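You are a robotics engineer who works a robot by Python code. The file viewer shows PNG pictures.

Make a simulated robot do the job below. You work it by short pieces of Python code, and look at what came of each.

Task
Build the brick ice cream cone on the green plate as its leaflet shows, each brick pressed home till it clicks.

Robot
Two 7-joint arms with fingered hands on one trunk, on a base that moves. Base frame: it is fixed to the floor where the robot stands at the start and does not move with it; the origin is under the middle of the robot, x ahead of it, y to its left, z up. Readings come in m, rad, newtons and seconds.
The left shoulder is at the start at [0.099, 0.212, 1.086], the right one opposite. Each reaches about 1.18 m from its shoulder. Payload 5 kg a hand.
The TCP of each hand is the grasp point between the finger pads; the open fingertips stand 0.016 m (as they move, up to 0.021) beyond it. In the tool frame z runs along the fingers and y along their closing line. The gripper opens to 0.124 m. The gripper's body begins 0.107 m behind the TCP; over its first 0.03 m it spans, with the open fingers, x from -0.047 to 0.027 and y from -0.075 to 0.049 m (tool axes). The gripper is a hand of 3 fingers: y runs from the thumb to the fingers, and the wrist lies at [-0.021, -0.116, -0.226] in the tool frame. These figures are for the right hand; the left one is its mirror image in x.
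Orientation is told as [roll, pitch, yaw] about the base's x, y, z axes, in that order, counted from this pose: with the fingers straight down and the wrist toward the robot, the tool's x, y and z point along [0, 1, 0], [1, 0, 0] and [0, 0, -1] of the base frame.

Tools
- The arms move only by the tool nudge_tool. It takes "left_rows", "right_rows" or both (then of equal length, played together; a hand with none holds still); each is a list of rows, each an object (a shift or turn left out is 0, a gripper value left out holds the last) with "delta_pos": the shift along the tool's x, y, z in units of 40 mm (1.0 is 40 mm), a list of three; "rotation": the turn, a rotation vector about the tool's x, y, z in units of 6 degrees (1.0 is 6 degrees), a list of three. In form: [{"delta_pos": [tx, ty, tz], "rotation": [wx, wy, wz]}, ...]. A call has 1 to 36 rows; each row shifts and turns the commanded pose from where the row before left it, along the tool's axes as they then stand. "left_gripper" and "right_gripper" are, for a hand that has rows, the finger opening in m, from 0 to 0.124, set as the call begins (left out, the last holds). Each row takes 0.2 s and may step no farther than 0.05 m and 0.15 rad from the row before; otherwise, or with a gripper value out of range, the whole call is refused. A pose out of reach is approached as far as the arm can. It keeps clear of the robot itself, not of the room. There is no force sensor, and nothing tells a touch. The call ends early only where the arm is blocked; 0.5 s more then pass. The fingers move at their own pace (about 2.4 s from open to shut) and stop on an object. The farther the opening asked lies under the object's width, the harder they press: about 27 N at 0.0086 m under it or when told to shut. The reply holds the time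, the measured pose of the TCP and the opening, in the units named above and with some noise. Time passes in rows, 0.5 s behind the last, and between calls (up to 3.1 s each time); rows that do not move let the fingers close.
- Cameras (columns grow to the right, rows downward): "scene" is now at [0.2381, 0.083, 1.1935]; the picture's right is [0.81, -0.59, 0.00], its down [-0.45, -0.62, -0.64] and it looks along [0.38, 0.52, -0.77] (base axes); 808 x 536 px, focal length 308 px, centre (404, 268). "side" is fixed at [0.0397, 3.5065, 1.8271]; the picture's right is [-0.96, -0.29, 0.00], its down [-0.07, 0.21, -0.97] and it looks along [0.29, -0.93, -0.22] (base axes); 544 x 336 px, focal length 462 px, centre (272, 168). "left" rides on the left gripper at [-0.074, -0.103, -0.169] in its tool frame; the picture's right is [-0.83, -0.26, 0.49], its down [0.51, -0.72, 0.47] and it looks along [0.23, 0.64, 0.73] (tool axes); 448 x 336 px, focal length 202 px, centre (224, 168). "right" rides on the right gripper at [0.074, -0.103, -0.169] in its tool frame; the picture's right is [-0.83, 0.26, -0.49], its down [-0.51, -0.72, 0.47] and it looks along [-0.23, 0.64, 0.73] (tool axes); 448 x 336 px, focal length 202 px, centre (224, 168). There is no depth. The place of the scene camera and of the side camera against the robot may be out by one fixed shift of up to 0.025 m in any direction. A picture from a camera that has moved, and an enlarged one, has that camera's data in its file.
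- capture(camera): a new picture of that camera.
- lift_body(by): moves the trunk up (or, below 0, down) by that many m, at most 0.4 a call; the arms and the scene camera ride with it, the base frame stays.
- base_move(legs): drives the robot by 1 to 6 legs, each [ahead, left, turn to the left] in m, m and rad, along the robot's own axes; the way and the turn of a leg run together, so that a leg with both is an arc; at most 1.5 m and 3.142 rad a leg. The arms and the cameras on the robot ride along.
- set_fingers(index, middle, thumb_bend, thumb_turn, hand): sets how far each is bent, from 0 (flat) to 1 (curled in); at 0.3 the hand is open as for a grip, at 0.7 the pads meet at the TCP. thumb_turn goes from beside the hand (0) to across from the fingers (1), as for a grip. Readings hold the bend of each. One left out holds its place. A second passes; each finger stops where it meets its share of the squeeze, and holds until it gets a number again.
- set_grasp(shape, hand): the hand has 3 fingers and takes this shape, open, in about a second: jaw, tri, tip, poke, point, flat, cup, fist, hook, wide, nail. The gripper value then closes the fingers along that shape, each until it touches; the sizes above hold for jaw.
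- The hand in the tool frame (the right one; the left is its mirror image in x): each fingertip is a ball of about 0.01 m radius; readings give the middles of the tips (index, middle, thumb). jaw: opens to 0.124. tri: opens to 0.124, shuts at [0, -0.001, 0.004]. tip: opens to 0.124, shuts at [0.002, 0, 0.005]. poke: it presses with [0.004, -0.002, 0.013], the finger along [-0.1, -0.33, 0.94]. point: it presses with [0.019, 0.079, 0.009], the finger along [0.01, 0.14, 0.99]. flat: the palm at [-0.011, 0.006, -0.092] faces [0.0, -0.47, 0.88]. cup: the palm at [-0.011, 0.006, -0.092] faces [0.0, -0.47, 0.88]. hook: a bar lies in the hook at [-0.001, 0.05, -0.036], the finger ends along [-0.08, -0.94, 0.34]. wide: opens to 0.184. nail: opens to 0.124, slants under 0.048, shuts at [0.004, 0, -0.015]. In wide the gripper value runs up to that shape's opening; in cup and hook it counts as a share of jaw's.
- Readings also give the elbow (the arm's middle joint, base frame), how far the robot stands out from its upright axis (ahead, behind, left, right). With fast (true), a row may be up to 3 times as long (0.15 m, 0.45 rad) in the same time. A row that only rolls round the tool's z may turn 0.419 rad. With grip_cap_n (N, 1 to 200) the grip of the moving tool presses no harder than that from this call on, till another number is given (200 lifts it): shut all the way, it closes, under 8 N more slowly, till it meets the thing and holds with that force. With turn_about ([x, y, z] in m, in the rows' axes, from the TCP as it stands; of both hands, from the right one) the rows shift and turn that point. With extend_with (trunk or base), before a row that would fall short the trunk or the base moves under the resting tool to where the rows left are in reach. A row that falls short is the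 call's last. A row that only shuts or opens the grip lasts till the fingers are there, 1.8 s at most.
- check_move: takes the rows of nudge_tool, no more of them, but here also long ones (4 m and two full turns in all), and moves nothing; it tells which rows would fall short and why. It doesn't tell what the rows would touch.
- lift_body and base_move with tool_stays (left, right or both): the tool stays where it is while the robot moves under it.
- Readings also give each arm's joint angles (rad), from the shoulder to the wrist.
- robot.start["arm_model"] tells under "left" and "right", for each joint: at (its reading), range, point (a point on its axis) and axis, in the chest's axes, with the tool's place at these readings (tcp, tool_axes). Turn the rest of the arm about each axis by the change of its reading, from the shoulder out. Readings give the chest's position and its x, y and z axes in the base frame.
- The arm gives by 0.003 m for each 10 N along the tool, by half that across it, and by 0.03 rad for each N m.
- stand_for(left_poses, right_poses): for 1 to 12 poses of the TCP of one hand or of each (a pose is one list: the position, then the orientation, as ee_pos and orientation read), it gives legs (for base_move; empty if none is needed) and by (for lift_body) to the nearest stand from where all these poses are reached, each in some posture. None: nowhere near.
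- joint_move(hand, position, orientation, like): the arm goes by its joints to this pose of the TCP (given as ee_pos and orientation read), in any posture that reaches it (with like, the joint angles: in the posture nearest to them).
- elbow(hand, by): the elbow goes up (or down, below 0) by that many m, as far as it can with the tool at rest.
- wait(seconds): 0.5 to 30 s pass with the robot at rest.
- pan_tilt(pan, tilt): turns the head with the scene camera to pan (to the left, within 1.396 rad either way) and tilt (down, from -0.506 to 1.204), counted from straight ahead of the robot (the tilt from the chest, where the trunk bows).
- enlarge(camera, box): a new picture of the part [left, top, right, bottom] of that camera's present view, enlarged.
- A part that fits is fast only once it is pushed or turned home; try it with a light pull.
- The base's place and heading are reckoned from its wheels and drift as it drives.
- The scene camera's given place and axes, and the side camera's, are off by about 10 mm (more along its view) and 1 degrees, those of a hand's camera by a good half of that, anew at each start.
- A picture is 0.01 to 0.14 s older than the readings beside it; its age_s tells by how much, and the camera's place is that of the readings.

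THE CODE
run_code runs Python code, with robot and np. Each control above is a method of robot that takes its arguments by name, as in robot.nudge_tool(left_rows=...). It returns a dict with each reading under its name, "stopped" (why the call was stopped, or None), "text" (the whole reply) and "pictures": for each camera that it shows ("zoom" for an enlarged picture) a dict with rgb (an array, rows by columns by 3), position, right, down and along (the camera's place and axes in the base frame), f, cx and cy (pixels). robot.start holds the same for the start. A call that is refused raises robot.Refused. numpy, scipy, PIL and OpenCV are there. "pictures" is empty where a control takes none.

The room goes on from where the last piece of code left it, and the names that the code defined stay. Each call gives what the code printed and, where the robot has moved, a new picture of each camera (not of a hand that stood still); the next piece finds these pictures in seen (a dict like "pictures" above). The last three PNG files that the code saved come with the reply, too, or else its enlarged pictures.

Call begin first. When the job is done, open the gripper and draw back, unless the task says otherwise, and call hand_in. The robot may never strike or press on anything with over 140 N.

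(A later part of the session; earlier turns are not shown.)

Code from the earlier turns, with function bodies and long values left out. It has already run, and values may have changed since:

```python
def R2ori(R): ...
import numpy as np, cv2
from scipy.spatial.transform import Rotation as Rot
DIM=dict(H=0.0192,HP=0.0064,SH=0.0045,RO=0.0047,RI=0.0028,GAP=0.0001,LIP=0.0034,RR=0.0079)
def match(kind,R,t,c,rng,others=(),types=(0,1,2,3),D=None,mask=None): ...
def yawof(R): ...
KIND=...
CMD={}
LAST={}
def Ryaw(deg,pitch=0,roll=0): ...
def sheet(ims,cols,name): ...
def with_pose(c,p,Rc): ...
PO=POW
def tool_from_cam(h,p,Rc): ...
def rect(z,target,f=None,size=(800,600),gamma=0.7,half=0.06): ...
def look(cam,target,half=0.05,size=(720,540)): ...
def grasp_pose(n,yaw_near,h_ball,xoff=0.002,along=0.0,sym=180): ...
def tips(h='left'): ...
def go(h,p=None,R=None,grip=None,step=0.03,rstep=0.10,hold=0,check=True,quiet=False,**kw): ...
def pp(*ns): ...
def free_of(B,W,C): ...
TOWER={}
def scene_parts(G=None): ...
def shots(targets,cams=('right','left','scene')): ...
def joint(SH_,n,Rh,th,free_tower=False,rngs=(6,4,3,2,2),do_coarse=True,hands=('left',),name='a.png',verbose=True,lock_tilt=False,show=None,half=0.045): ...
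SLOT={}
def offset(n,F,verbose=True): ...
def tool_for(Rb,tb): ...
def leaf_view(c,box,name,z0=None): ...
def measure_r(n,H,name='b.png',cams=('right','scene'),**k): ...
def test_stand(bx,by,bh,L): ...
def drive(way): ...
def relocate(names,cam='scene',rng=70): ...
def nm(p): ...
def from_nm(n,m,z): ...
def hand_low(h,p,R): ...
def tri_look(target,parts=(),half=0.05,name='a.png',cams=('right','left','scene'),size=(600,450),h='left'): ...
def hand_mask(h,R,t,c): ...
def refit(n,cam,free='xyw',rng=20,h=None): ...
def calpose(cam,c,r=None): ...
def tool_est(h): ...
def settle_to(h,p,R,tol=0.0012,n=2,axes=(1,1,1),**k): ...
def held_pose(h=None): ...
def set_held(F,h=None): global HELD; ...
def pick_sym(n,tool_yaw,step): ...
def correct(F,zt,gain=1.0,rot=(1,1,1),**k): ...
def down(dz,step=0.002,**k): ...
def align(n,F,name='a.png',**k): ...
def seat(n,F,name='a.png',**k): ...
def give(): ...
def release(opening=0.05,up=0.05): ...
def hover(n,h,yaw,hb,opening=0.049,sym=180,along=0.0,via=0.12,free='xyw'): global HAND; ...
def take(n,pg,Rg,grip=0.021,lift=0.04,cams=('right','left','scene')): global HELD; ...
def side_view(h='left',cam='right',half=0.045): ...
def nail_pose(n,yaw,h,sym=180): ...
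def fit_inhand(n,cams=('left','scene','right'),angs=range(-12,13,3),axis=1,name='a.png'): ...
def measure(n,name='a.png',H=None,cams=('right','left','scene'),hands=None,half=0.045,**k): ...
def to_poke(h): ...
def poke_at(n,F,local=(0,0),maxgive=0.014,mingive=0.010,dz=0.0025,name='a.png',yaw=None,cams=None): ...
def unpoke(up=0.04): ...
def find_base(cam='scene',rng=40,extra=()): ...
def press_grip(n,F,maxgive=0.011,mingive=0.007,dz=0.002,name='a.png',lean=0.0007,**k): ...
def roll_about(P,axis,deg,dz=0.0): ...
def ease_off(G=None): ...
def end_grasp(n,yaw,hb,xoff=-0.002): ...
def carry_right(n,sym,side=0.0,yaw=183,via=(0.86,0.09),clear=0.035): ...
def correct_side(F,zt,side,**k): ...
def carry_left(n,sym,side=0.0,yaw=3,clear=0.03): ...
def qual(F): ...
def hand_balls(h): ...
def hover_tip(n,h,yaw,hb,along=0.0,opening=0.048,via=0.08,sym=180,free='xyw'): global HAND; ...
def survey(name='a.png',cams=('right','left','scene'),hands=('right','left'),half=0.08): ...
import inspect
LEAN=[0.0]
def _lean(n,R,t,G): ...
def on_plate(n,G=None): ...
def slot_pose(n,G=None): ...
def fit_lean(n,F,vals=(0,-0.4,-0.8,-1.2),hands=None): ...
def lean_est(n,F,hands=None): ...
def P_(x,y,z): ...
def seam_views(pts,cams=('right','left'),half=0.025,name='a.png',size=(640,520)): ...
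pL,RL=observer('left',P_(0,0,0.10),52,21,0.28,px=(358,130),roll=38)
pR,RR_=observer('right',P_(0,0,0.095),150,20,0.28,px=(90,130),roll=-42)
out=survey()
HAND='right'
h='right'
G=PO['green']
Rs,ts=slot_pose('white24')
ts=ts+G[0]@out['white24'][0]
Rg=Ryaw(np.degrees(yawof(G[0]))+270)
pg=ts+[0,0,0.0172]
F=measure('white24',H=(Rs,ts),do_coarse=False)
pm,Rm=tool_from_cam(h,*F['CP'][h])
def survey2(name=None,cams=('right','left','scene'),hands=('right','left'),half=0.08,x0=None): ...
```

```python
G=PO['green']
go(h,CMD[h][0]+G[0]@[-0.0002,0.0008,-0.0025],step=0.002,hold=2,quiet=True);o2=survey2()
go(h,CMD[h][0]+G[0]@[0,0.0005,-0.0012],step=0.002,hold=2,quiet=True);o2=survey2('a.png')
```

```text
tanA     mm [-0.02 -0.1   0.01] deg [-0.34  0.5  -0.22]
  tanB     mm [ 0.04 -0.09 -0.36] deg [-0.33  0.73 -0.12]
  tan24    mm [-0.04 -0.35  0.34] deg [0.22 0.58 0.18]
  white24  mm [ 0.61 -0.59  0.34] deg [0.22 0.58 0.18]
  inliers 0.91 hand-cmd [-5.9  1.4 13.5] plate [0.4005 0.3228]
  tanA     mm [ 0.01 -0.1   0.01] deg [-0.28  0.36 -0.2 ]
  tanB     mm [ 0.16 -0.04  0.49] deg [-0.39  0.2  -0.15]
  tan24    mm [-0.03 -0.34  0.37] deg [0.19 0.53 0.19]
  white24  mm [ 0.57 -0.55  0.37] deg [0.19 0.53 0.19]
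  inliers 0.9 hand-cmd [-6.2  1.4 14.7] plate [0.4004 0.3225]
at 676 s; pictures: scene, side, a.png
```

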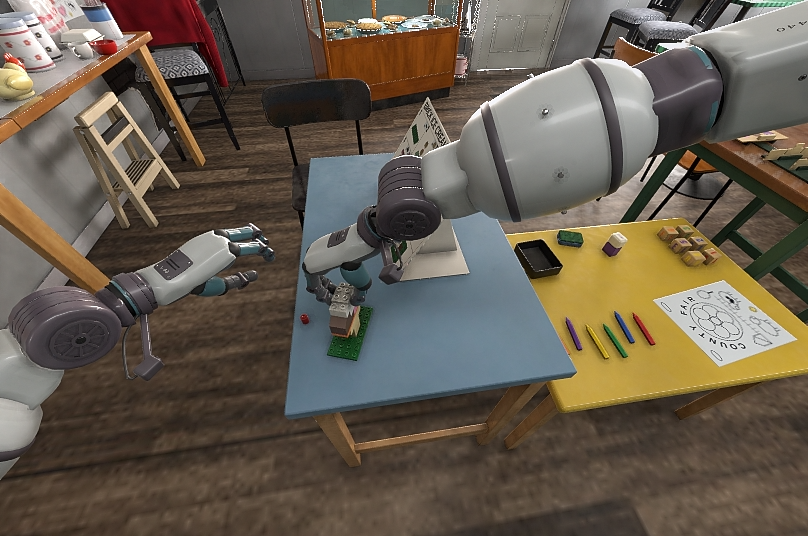

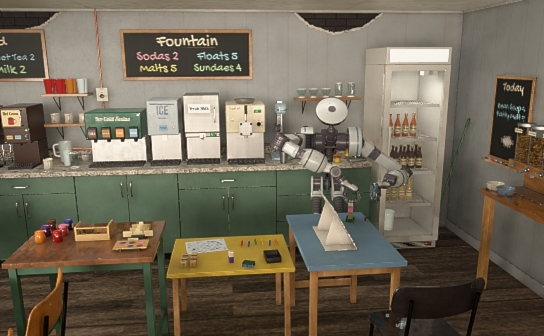

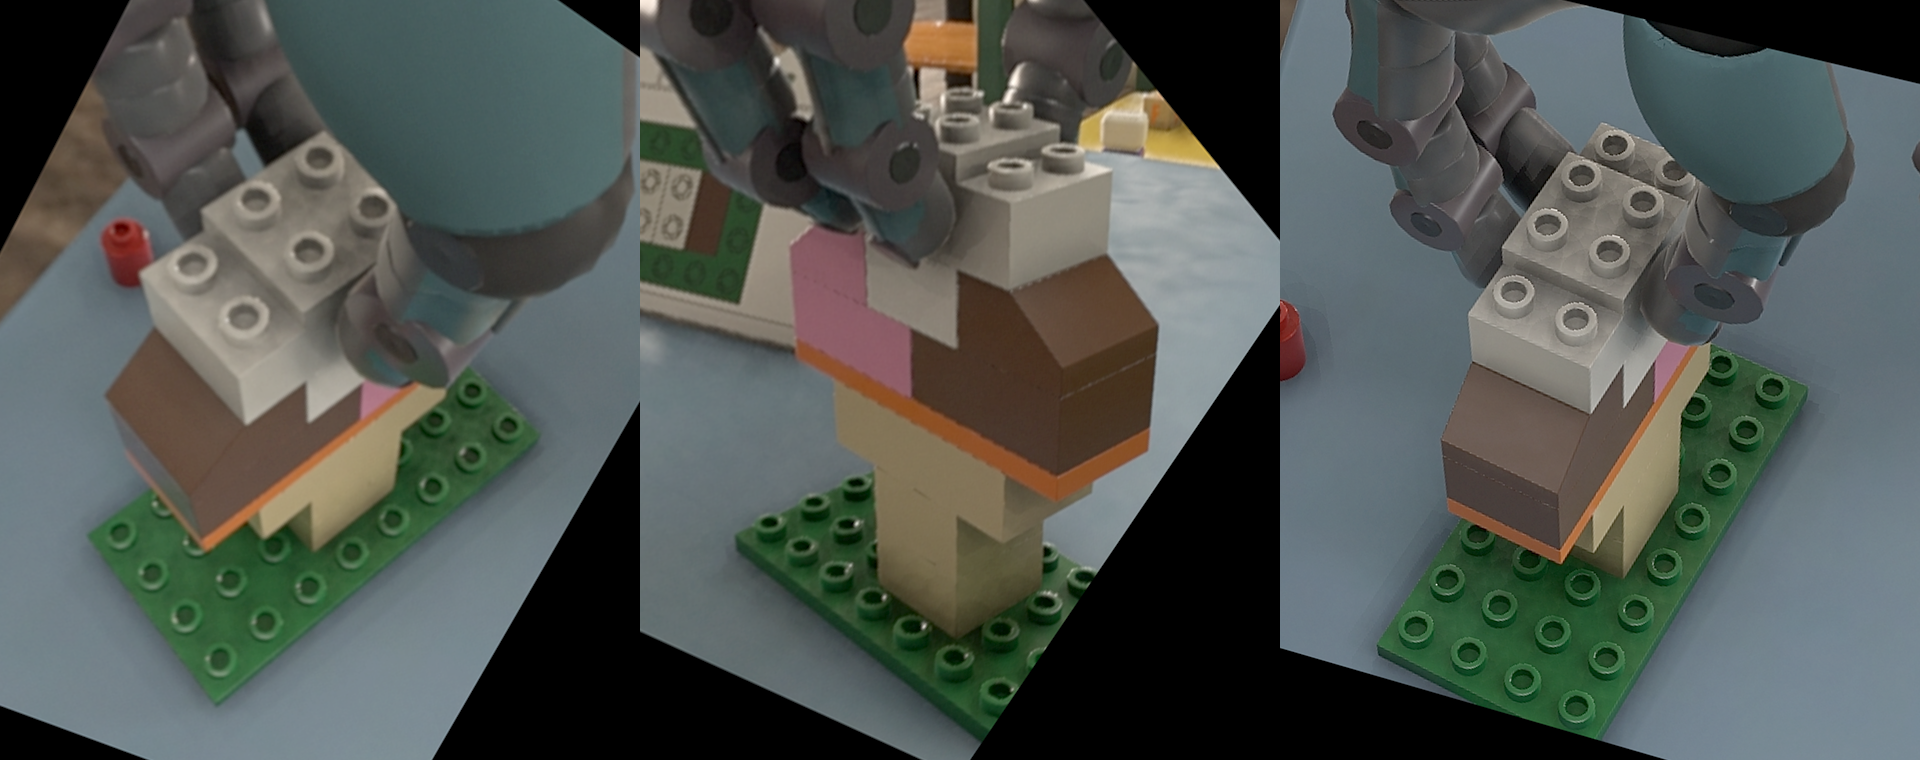

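```python
go(h,CMD[h][0]+G[0]@[0.0002,-0.0012,0.003],step=0.002,hold=2,quiet=True);o2=survey2()
for i in range(3):
    go(h,CMD[h][0]+G[0]@[0,-0.0003,0.003],step=0.002,hold=2,quiet=True);o2=survey2('a.png')
```

```text
tanA     mm [ 0.01 -0.12 -0.01] deg [-0.48  0.25 -0.23]
  tanB     mm [ 0.04 -0.05 -0.07] deg [-0.78  0.69 -0.28]
  tan24    mm [-0.1  -0.32  0.28] deg [0.19 0.44 0.19]
  white24  mm [ 0.39 -0.53  0.28] deg [0.19 0.44 0.19]
  inliers 0.9 hand-cmd [-5.3  1.7 11.1] plate [0.4003 0.3223]
  tanA     mm [-0.01 -0.09  0.04] deg [-0.34  0.48 -0.21]
  tanB     mm [ 0.04 -0.06  0.  ] deg [-1.03  1.08 -0.29]
  tan24    mm [-0.07 -0.31  0.35] deg [0.15 0.49 0.19]
  white24  mm [ 0.48 -0.48  0.35] deg [0.15 0.49 0.19]
  inliers 0.9 hand-cmd [-4.7  1.5  8.4] plate [0.4004 0.3224]
  tanA     mm [-0.02 -0.12 -0.01] deg [-0.5   0.39 -0.22]
  tanB     mm [0.12 0.04 0.56] deg [-0.02  0.1  -0.13]
  tan24    mm [-0.08 -0.31  0.36] deg [0.11 0.49 0.18]
  white24  mm [ 0.46 -0.43  0.35] deg [0.11 0.49 0.18]
  inliers 0.91 hand-cmd [-4.5  1.3  4.9] plate [0.4004 0.3222]
  tanA     mm [ 0.12 -0.1   0.03] deg [-0.15 -0.46 -0.14]
  tanB     mm [ 0.03 -0.11  0.61] deg [-0.41  0.57 -0.05]
  tan24    mm [-0.06 -0.32  0.39] deg [0.19 0.5  0.18]
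  white24  mm [ 0.49 -0.53  0.39] deg [0.19 0.5  0.18]
  inliers 0.91 hand-cmd [-3.3  1.8  2.9] plate [0.4013 0.3226]
at 680 s; pictures: scene, side, a.png
```

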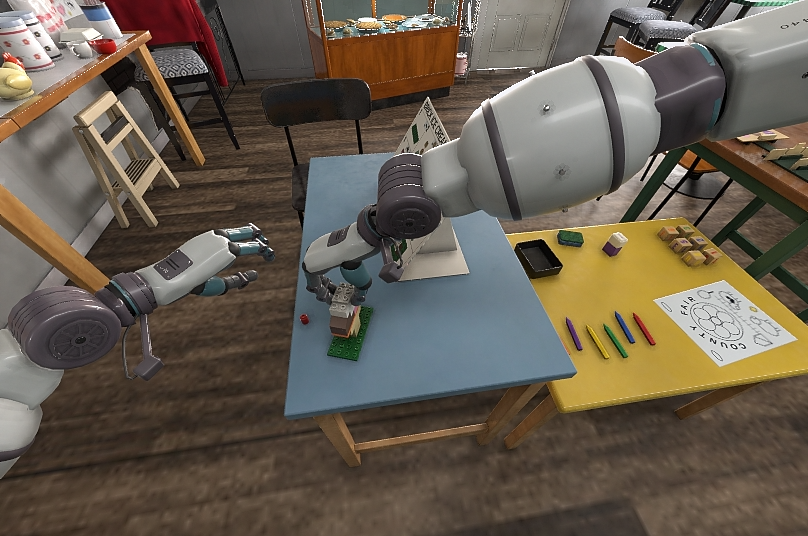

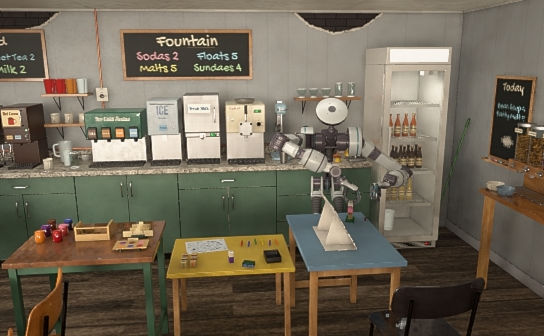

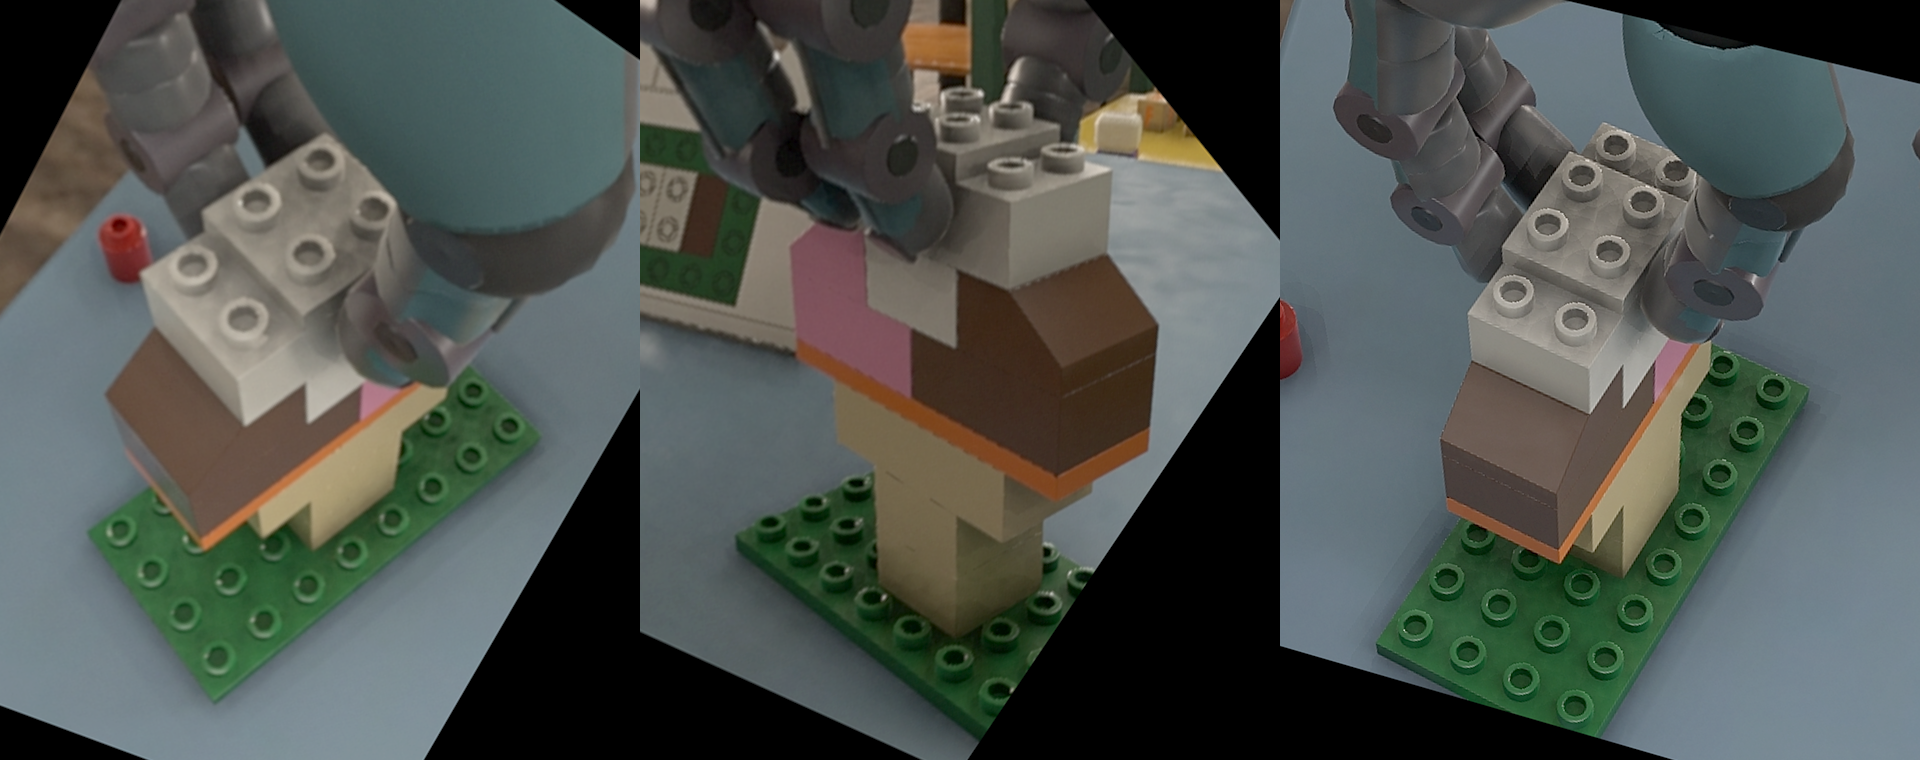

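```python
go(h,grip=0.05,hold=3,quiet=True)
go(h,CMD[h][0]+[0,0,0.06],step=0.012,hold=1)
go('right',from_nm(0.68,0.09,0.915),Ryaw(180),grip=0.03)
go('right',from_nm(0.70,0.10,0.90),RR_);go('right',pR,RR_,hold=2)
LEAN[0]=0;find_base();out=survey();o2=survey2()
seam_views([P_(0,0,0.008),P_(0,0,0.035),P_(0,0,0.066)],half=0.03,name='b.png')
```

```text
right at [0.3991 0.3202 0.9081] err mm [-3.3  1.1  3.8] rot mrad [5. 2. 2.] open 0.0501 elbow [0.9195, 0.3933, 1.3089]
right at [0.5699 0.3589 0.9205] err mm [-4.4  0.3  5.5] rot mrad [ 5. -2.  6.] open 0.0281 elbow [1.0987, 0.326, 1.3006]
right at [0.5857 0.378  0.904 ] err mm [-2.7  2.1  4. ] rot mrad [7. 1. 4.] open 0.0281 elbow [1.1806, 0.254, 1.0798]
right at [0.5599 0.3892 0.877 ] err mm [-2.7  2.3  1.9] rot mrad [ 7. -1.  4.] open 0.0281 elbow [1.1549, 0.2726, 1.0573]
  base moved [-0.3  0.1  0. ] deg 0.04 [(1021, 1051, 0.21)]
  fit {'rS': '4254/6065', 'lS': '5036/6160', 'sS': '8438/9947'} plate moved mm [ 0.38 -0.06] deg -0.02
  tanA     mm [-0.02 -0.06  0.  ] deg [ 0.21  0.43 -0.01]
  tanB     mm [ 0.04  0.02 -0.01] deg [ 0.62 -0.29 -0.04]
  tan24    mm [ 0.12 -0.15  0.32] deg [0.61 0.46 0.15]
  orange   mm [ 0.08 -0.37  0.26] deg [0.28 0.26 0.15]
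  pink23   mm [ 0.36 -0.42  0.09] deg [ 0.4  -0.05  0.28]
  brown23  mm [-0.07 -0.3  -0.08] deg [0.39 0.73 0.04]
  white22  mm [ 0.48 -0.46 -0.08] deg [0.28 0.78 0.28]
  pinkS    mm [ 0.83 -0.41  0.87] deg [0.74 1.47 0.12]
  brownS   mm [ 0.06 -0.36 -0.01] deg [0.23 0.17 0.16]
  whiteP   mm [ 0.57 -0.52  0.2 ] deg [0.42 0.97 0.03]
  white24  mm [ 0.37 -0.54  0.02] deg [0.18 0.56 0.19]
  inliers 0.91
  tanA     mm [ 0.29 -0.08  0.01] deg [ 0.06 -1.42  0.04]
  tanB     mm [0.13 0.1  0.84] deg [1.06 0.29 0.02]
  tan24    mm [-0.02 -0.3   0.37] deg [0.22 0.44 0.16]
  white24  mm [ 0.47 -0.54  0.37] deg [0.22 0.44 0.16]
  inliers 0.88 hand-cmd [-3.6  2.4  2. ] plate [0.4013 0.3227]
at 689 s; pictures: scene, right, side, a.png, b.png
```

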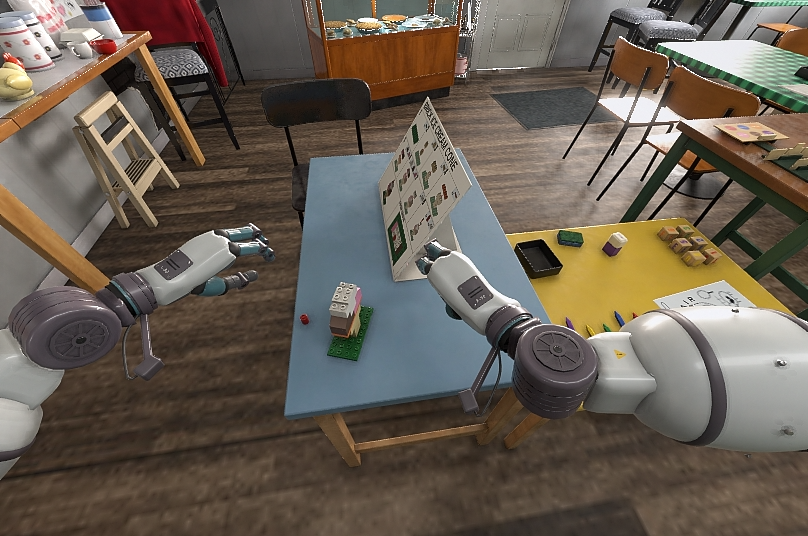

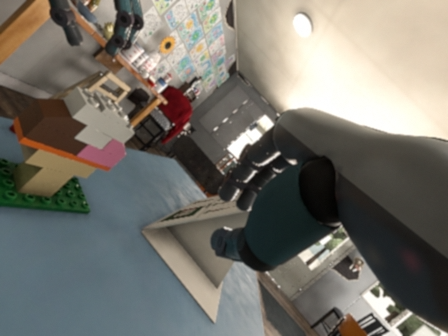

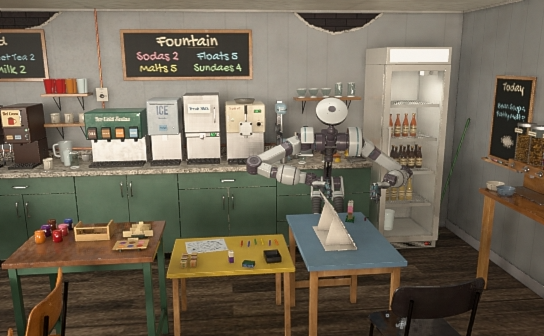

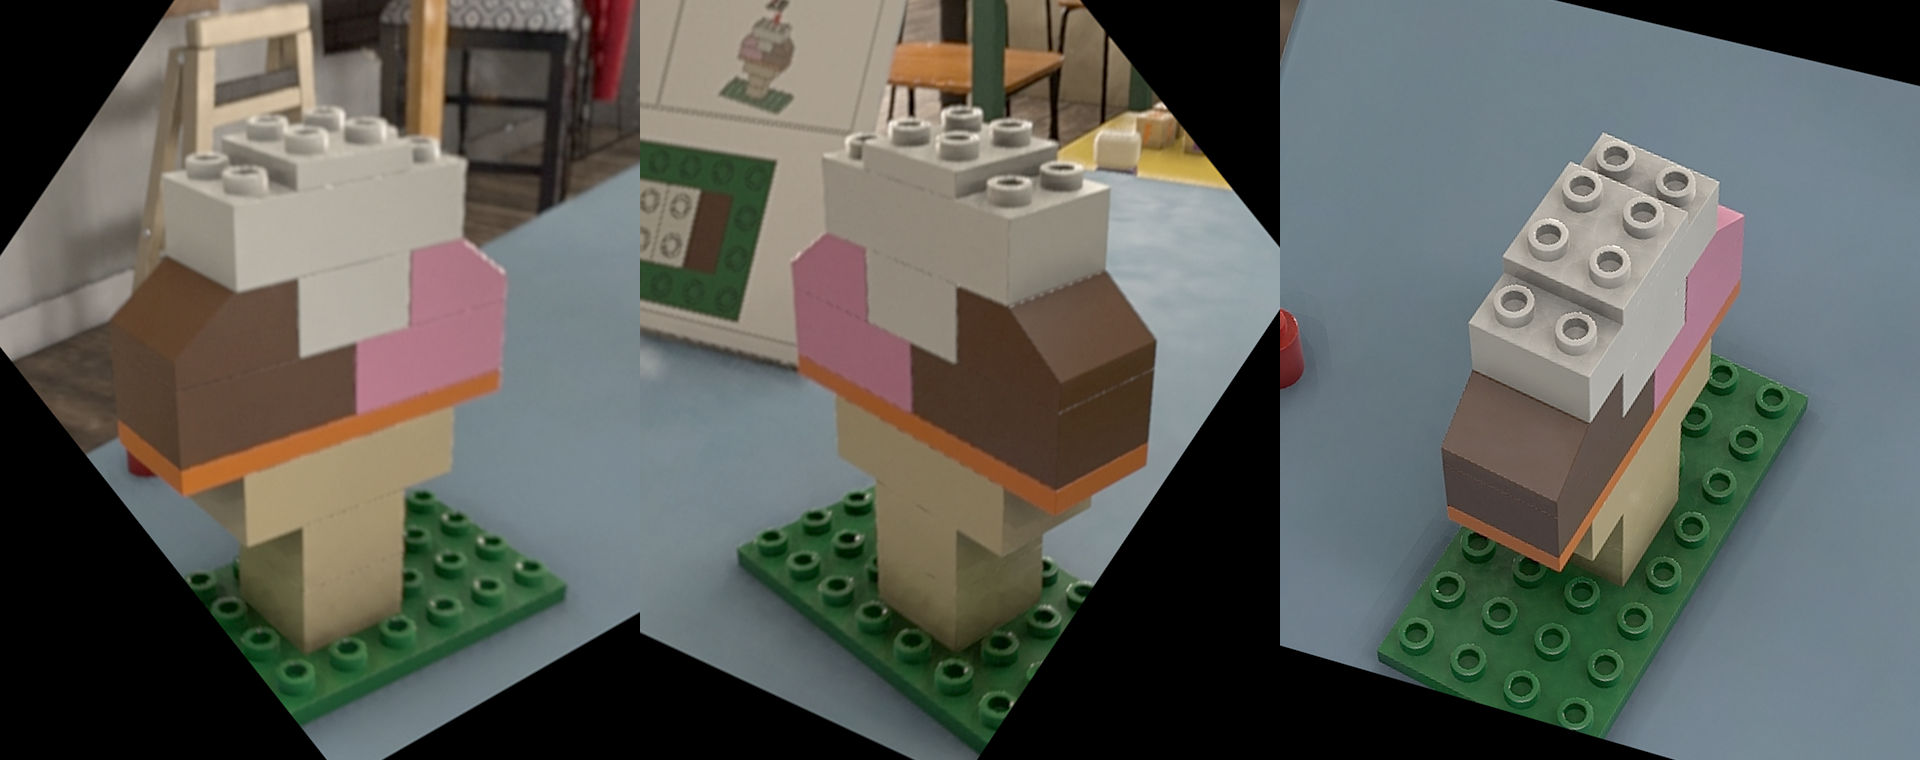

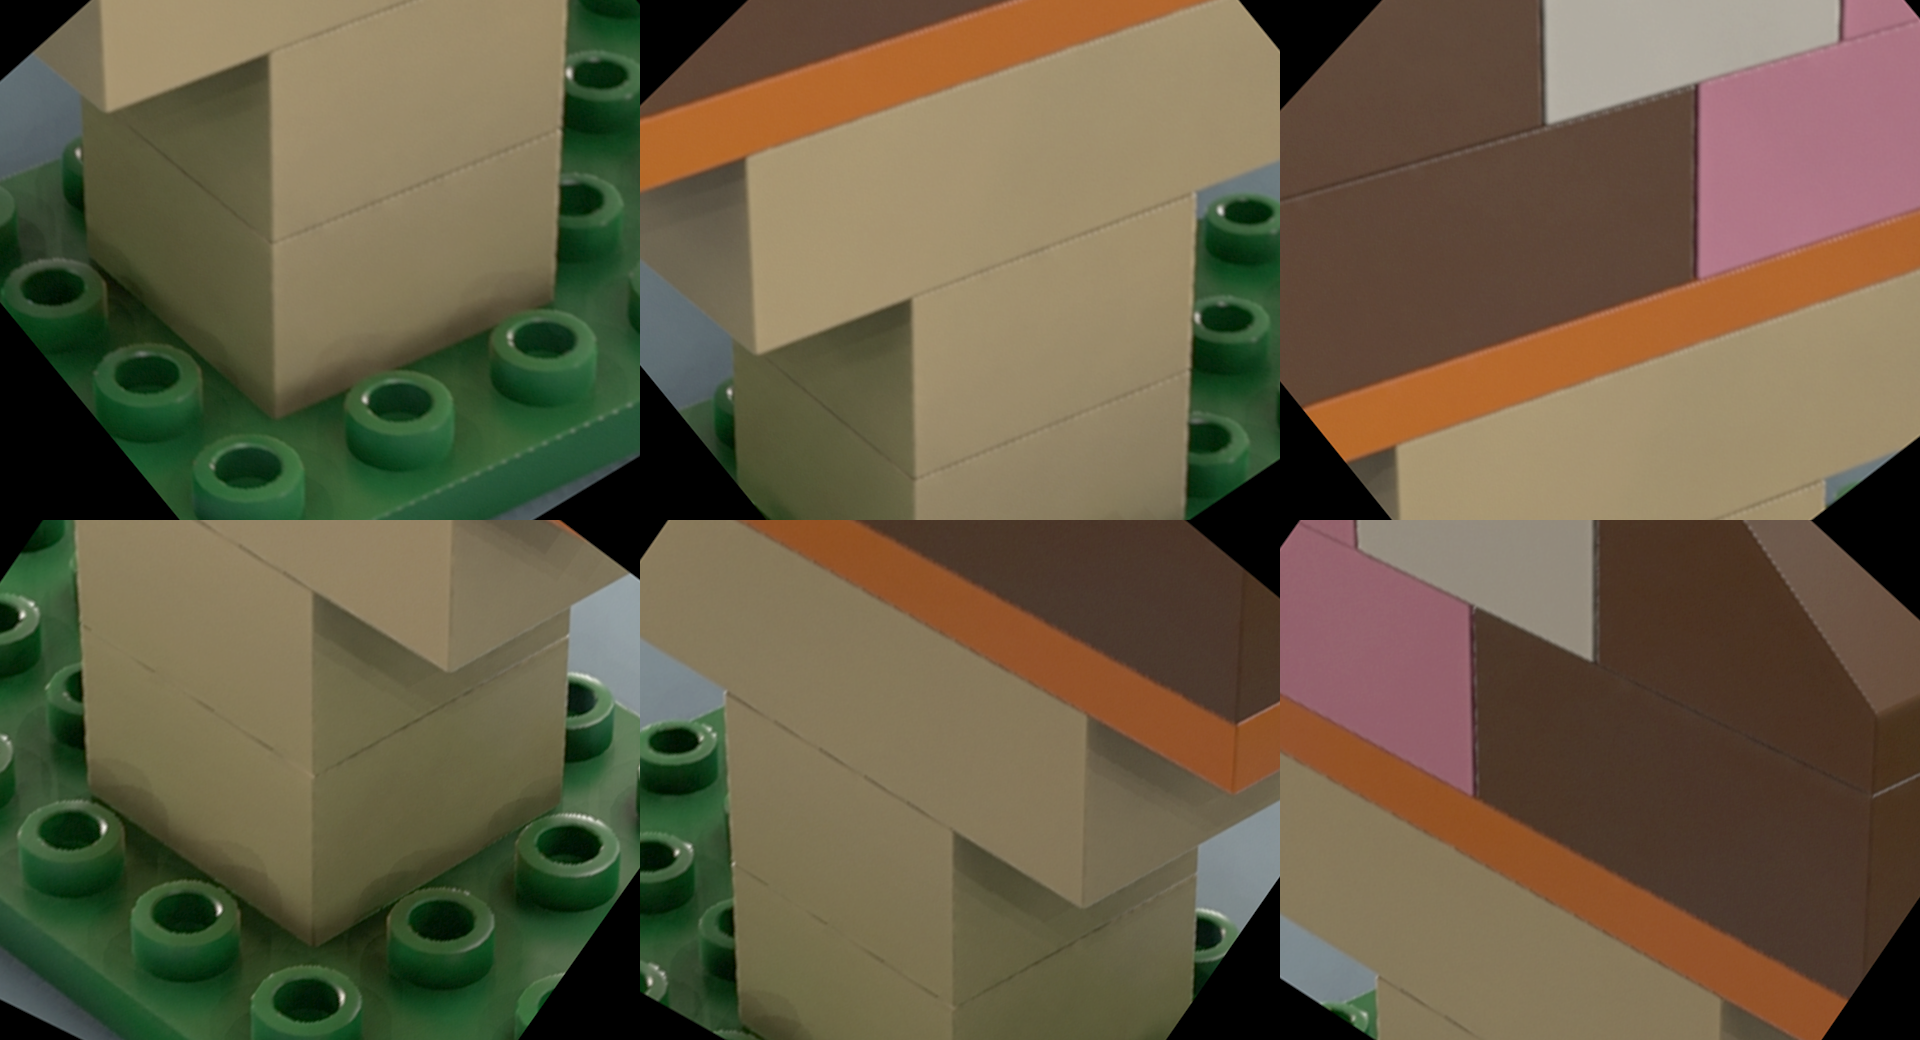

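```python
go('left',pL+[0,0,0.05],RL)
go('left',np.array([0.27,0.31,0.94]),Ryaw(45))
HAND='left';h='left'
R0,t0=PO['red'];Rg=Ryaw(55)
def red_pose(): return PO['red'][1]+[0,0,0.0132+0.004]-Rg[:,0]*(-0.001)
go(h,red_pose()+[0,0,0.13],Rg)
LAST['r']=robot.set_grasp(shape='tip',hand=h);go(h,grip=0.034,hold=10,quiet=True,grip_cap_n=200);print(LAST['r'][h+'_fingertips'])
settle_to(h,red_pose()+[0,0,0.03],Rg,step=0.015,n=1)
Rr,tr=refit('red','left',free='xy');Rr2,tr2=refit('red','scene',free='xy')
i1=tri_look(tr+[0,0,0.015],[(KIND['red'],Rr,tr)],name='a.png',h='left',cams=('left','scene','right'),half=0.05)
```

```text
left at [0.2323 0.3237 0.9309] err mm [ 3.8  0.8 -0.2] rot mrad [-3.  3.  8.] open 0.0303 elbow [0.0618, -0.3222, 0.9402]
left at [0.2719 0.312  0.9382] err mm [ 1.9  2.  -1.8] rot mrad [-5.  5.  7.] open 0.0303 elbow [0.01, -0.1317, 0.9998]
Traceback (most recent call last):
  File "code133", line 6, in <module>
    go(h,red_pose()+[0,0,0.13],Rg)
    ~~^^^^^^^^^^^^^^^^^^^^^^^^^^^^
RuntimeError: not moved: left hand would fall short: row 19, 20, 21, 22, 23, 24, 25, 26, 27, 28, 29, 30, 31, 32 (row 19: the arm would meet the other arm; short by 0.003 m and 0.105 rad; another posture of the arm reaches the last pose; with extend_with the robot looks for a place from which the rows are in reach)
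left fingertips at the last pose, as now bent (base frame): [[0.273, 0.325, 0.872], [0.285, 0.345, 0.872], [0.318, 0.305, 0.87]]
at 692 s; pictures: scene, left, side
```

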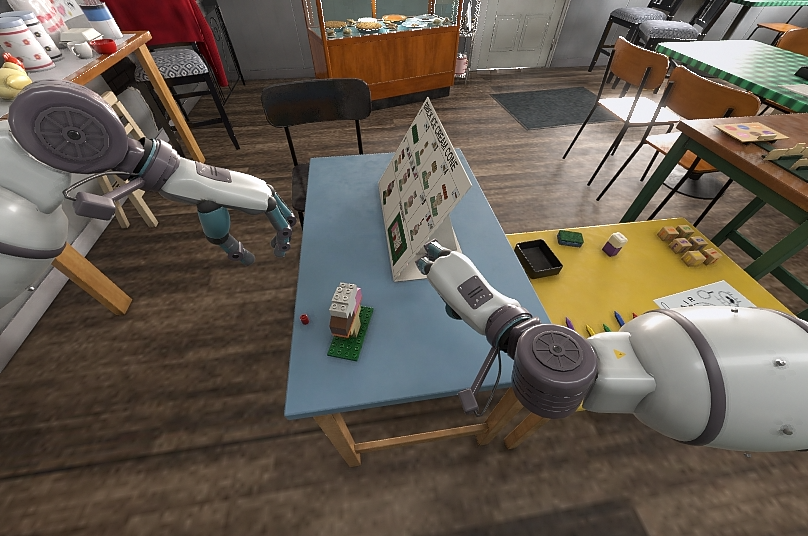

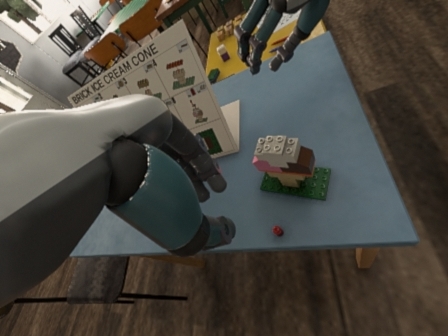

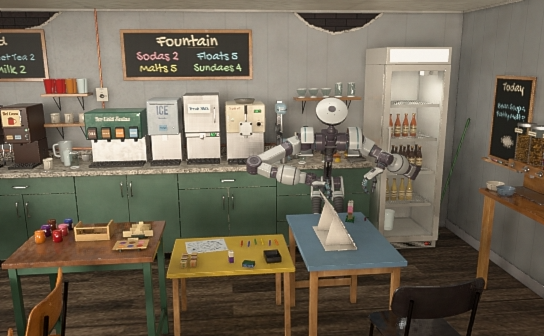

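```python
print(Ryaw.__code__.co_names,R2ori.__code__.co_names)
import types
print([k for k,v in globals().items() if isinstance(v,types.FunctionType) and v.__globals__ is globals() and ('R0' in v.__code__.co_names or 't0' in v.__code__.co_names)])
R0=np.array([[0,1,0],[1,0,0],[0,0,-1]],float)
print(Ryaw(45).round(3),CMD['left'][1].round(3),np.degrees(R2ori(CMD['left'][1])))
```

```text
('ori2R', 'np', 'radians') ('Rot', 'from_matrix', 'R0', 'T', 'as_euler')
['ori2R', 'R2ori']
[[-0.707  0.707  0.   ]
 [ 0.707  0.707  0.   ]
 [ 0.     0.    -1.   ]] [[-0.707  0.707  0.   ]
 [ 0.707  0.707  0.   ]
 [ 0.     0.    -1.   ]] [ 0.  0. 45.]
at 692 s; pictures: none, as the robot has not moved
```

```python
Rg=Ryaw(55)
go(h,red_pose()+[0,0,0.13],Rg)
LAST['r']=robot.set_grasp(shape='tip',hand=h);go(h,grip=0.034,hold=10,quiet=True,grip_cap_n=200);print(LAST['r'][h+'_fingertips'])
settle_to(h,red_pose()+[0,0,0.03],Rg,step=0.015,n=1)
Rr,tr=refit('red','left',free='xy');Rr2,tr2=refit('red','scene',free='xy')
i1=tri_look(tr+[0,0,0.015],[(KIND['red'],Rr,tr)],name='a.png',h='left',cams=('left','scene','right'),half=0.05)
```

```text
left at [0.2992 0.319  0.8652] err mm [ 5.7  2.7 -2.2] rot mrad [-6.  4.  5.] open 0.0303 elbow [0.0284, -0.1436, 0.9678]
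[[-0.0026, 0.0265, 0.0051], [0.013, -0.0044, -0.0558], [0.0003, -0.0281, 0.0044]]
left at [0.2964 0.3182 0.7664] err mm [ 2.9  1.9 -1. ] rot mrad [-7.  2.  5.] open 0.0336 elbow [0.0428, -0.1671, 0.9386]
   trimmed [-2.9 -1.8  1.1] -> [1.8 0.8 0.3]
  refit red left [1.2 0.7 0. ] 0.00 [(67, 96, 0.55)]
  refit red scene [-0.4  0.2  0. ] 0.00 [(83, 94, 0.35)]
at 702 s; pictures: scene, left, side, a.png
```

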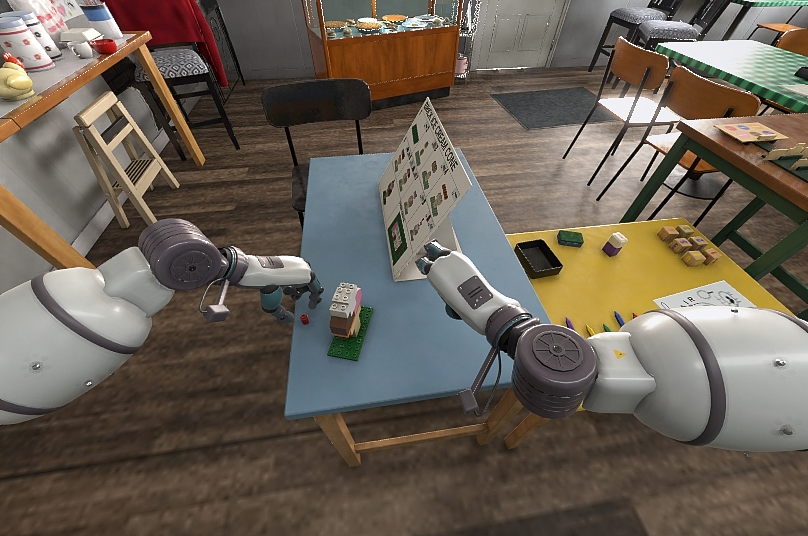

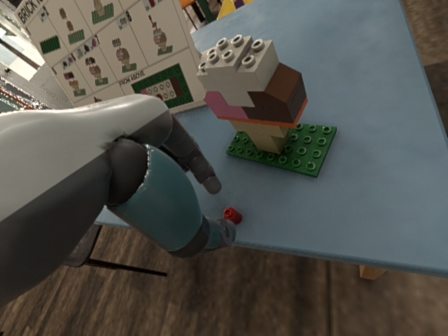

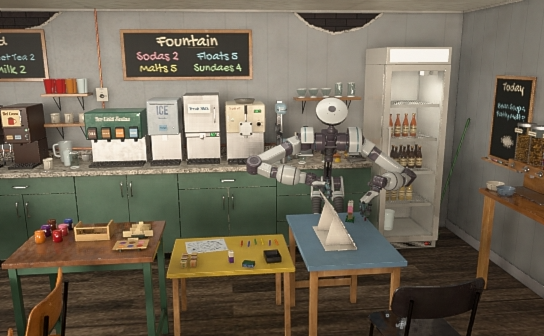

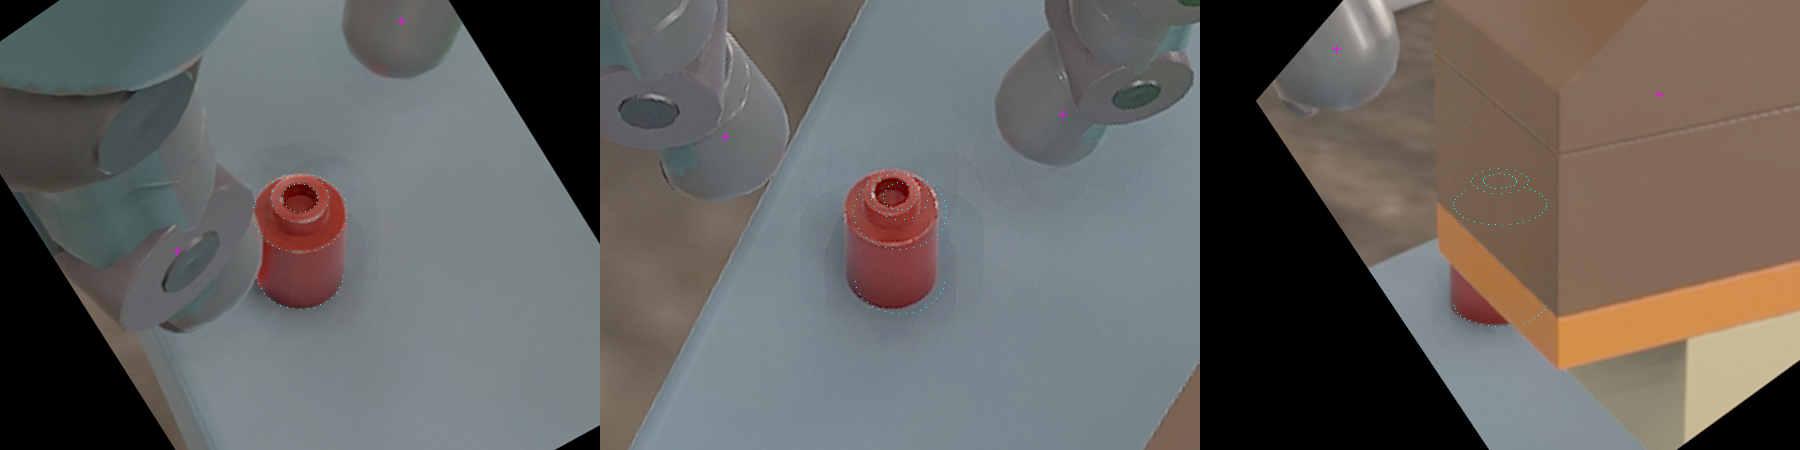

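```python
PO['red']=(Rr,tr);pg=red_pose()
go(h,CMD[h][0]+pg+[0,0,0.004]-tool_est(h)[0],Rg,step=0.007,hold=2);print(((tool_est(h)[0]-pg)*1000).round(1))
go(h,CMD[h][0]+pg-tool_est(h)[0],Rg,step=0.003,hold=2);print(((tool_est(h)[0]-pg)*1000).round(1))
Rr,tr=refit('red','left',free='xy');PO['red']=(Rr,tr);pm,Rm=tool_est(h);print('red in tool',(Rm.T@(tr+[0,0,0.0132]-pm)*1000).round(1))
go(h,grip=0.024,hold=3);print(LAST['r'][h+'_fingertips'])
i1=tri_look(tr+[0,0,0.012],[(KIND['red'],Rr,tr)],name='a.png',h='left',cams=('left','scene','right'),half=0.04)
```

```text
left at [0.2925 0.3144 0.7414] err mm [ 2.4 -0.1 -0.8] rot mrad [-7.  2.  5.] open 0.0336 elbow [0.0453, -0.1759, 0.9321]
[-1.6 -2.2  4.2]
left at [0.2932 0.3172 0.7367] err mm [ 1.6  0.5 -1.3] rot mrad [-7.  2.  5.] open 0.0336 elbow [0.0505, -0.1744, 0.9292]
[-1.6  0.3 -0.4]
  refit red left [-1.5 -0.8  0. ] 0.00 [(74, 92, 0.5)]
red in tool [-1.8 -0.9  3.6]
left at [0.2932 0.3171 0.7367] err mm [ 1.6  0.4 -1.3] rot mrad [-7.  2.  5.] open 0.0229 elbow [0.0505, -0.1744, 0.9292]
[[-0.0023, 0.0209, 0.0053], [0.0135, -0.003, -0.0571], [0.0001, -0.024, 0.0039]]
at 706 s; pictures: scene, left, side, a.png
```

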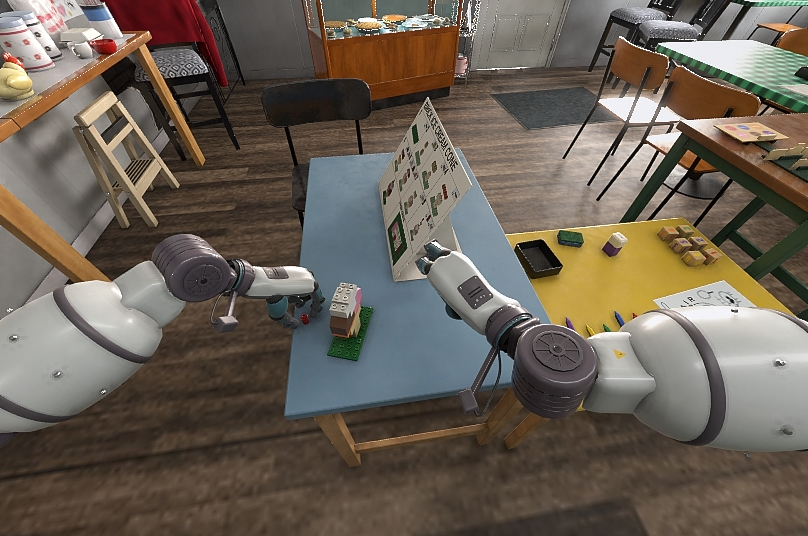

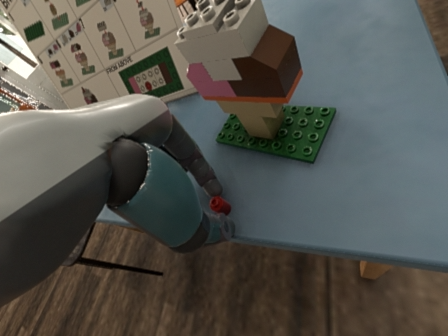

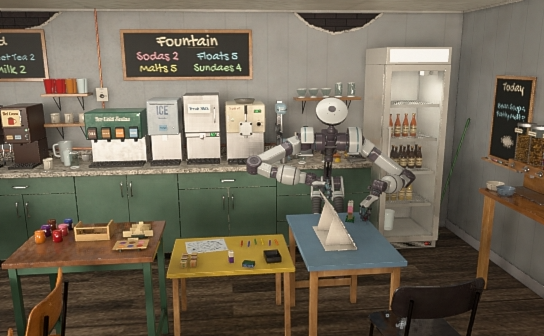

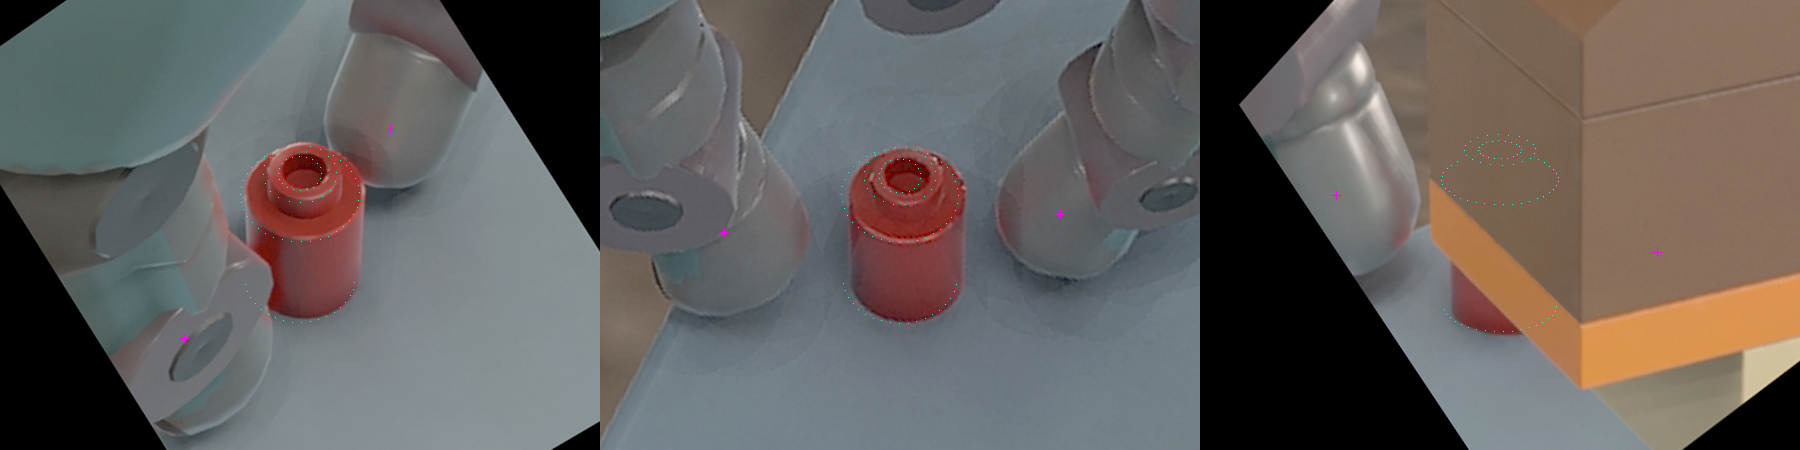

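```python
go(h,grip=0.005,hold=6,grip_cap_n=14);print(LAST['r'][h+'_fingertips'])
i1=tri_look(tr+[0,0,0.012],[(KIND['red'],Rr,tr)],name=None,h='left',cams=('left','scene'),half=0.04)
pm,Rm=tool_est(h);HELD=(Rm.T@PO['red'][0],Rm.T@(PO['red'][1]-pm))
go(h,CMD[h][0]+[0,0,0.025],step=0.006,hold=1)
i2=tri_look(held_pose()[1]+[0,0,0.012],[(KIND['red'],*held_pose())],name=None,h='left',cams=('left','scene'),half=0.04);sheet(i1+i2,2,'a.png')
```

```text
left at [0.2932 0.3171 0.7367] err mm [ 1.6  0.4 -1.3] rot mrad [-7.  2.  5.] open 0.0122 elbow [0.0505, -0.1744, 0.9292]
[[-0.0025, 0.015, 0.0053], [0.0136, -0.0025, -0.0705], [0.0002, -0.0155, 0.0023]]
left at [0.2937 0.3182 0.7611] err mm [ 2.1  1.5 -1.9] rot mrad [-6.  4.  5.] open 0.0133 elbow [0.0414, -0.1696, 0.9406]
at 709 s; pictures: scene, left, side, a.png
```

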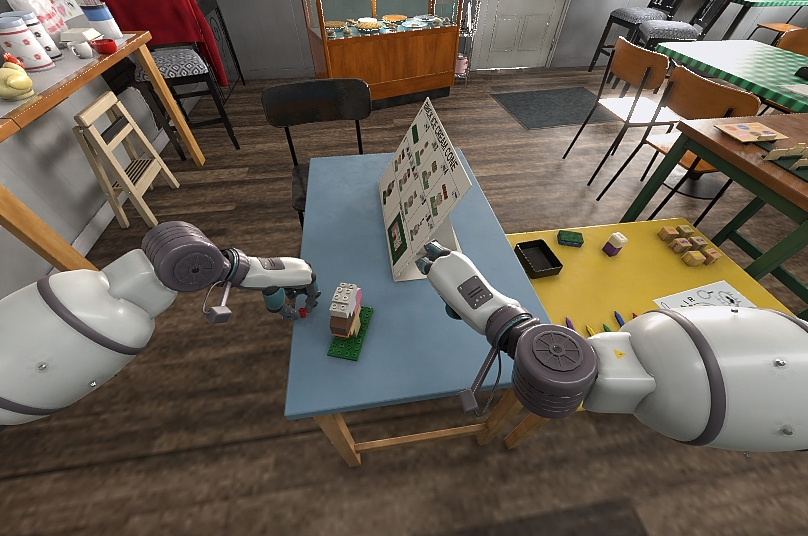

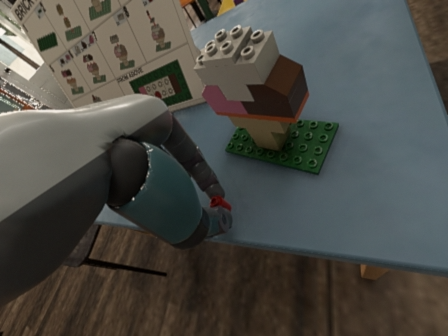

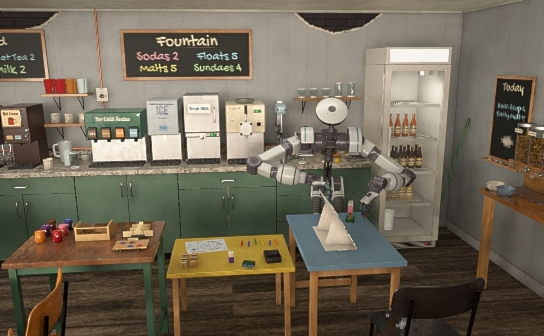

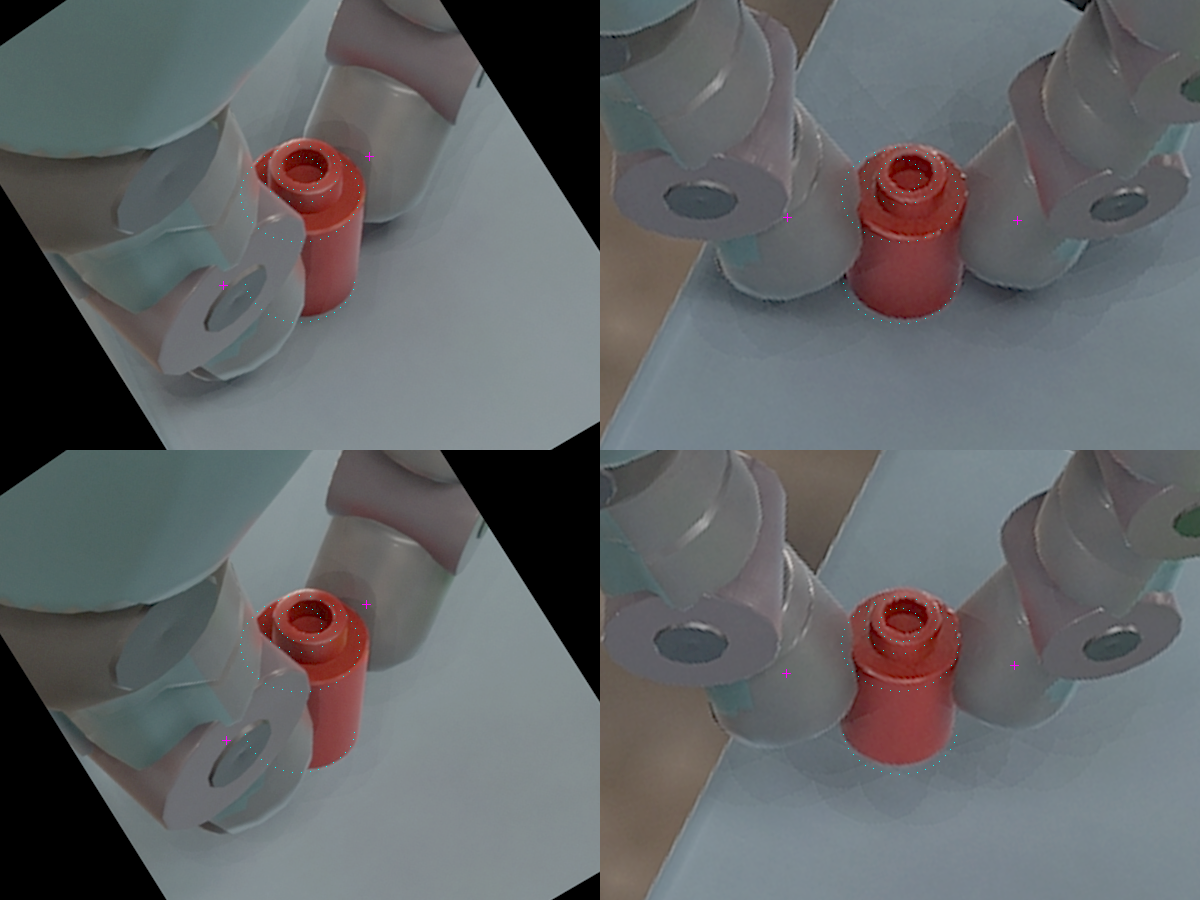

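```python
print('yaw off',pick_sym('red',np.degrees(yawof(PO['green'][0]))+135,1))
Rs,ts=slot_pose('red');pt_,Rt_=tool_for(Rs,ts+[0,0,0.014]);print(pt_,np.degrees(R2ori(Rt_)))
go('left',np.r_[CMD['left'][0][:2],pt_[2]+0.025],step=0.015)
go('left',pt_+[0,0,0.025],Rt_,step=0.015,hold=2)
e=CMD['left'][0]-tool_est('left')[0];go('left',pt_+e*[1,1,0],Rt_,step=0.008,hold=2)
i2=tri_look(held_pose()[1]+[0,0,0.004],[(KIND['red'],*held_pose())],name='b.png',h='left',cams=('left','scene','right'),half=0.04)
print(DIM)
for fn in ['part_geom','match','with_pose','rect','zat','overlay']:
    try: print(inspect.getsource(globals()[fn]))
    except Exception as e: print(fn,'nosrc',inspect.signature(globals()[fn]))
```

```text
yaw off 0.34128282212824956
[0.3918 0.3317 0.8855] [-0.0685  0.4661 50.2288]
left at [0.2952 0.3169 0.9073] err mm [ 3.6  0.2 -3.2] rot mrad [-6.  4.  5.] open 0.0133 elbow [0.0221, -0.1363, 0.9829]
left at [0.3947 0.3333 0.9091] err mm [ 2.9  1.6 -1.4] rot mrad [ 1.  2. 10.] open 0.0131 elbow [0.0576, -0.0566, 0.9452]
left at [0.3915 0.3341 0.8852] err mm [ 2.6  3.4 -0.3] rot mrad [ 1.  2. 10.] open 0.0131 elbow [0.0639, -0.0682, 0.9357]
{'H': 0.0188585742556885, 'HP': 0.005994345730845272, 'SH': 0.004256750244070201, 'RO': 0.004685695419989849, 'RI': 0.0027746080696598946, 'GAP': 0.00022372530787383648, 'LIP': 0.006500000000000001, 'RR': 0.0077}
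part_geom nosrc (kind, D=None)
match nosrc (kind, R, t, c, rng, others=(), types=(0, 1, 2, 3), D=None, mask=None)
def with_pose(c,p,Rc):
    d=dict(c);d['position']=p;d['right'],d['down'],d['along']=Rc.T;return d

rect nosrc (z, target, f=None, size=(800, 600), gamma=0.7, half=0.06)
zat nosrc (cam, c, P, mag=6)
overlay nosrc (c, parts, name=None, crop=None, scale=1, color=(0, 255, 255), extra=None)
at 715 s; pictures: scene, left, side, b.png
```

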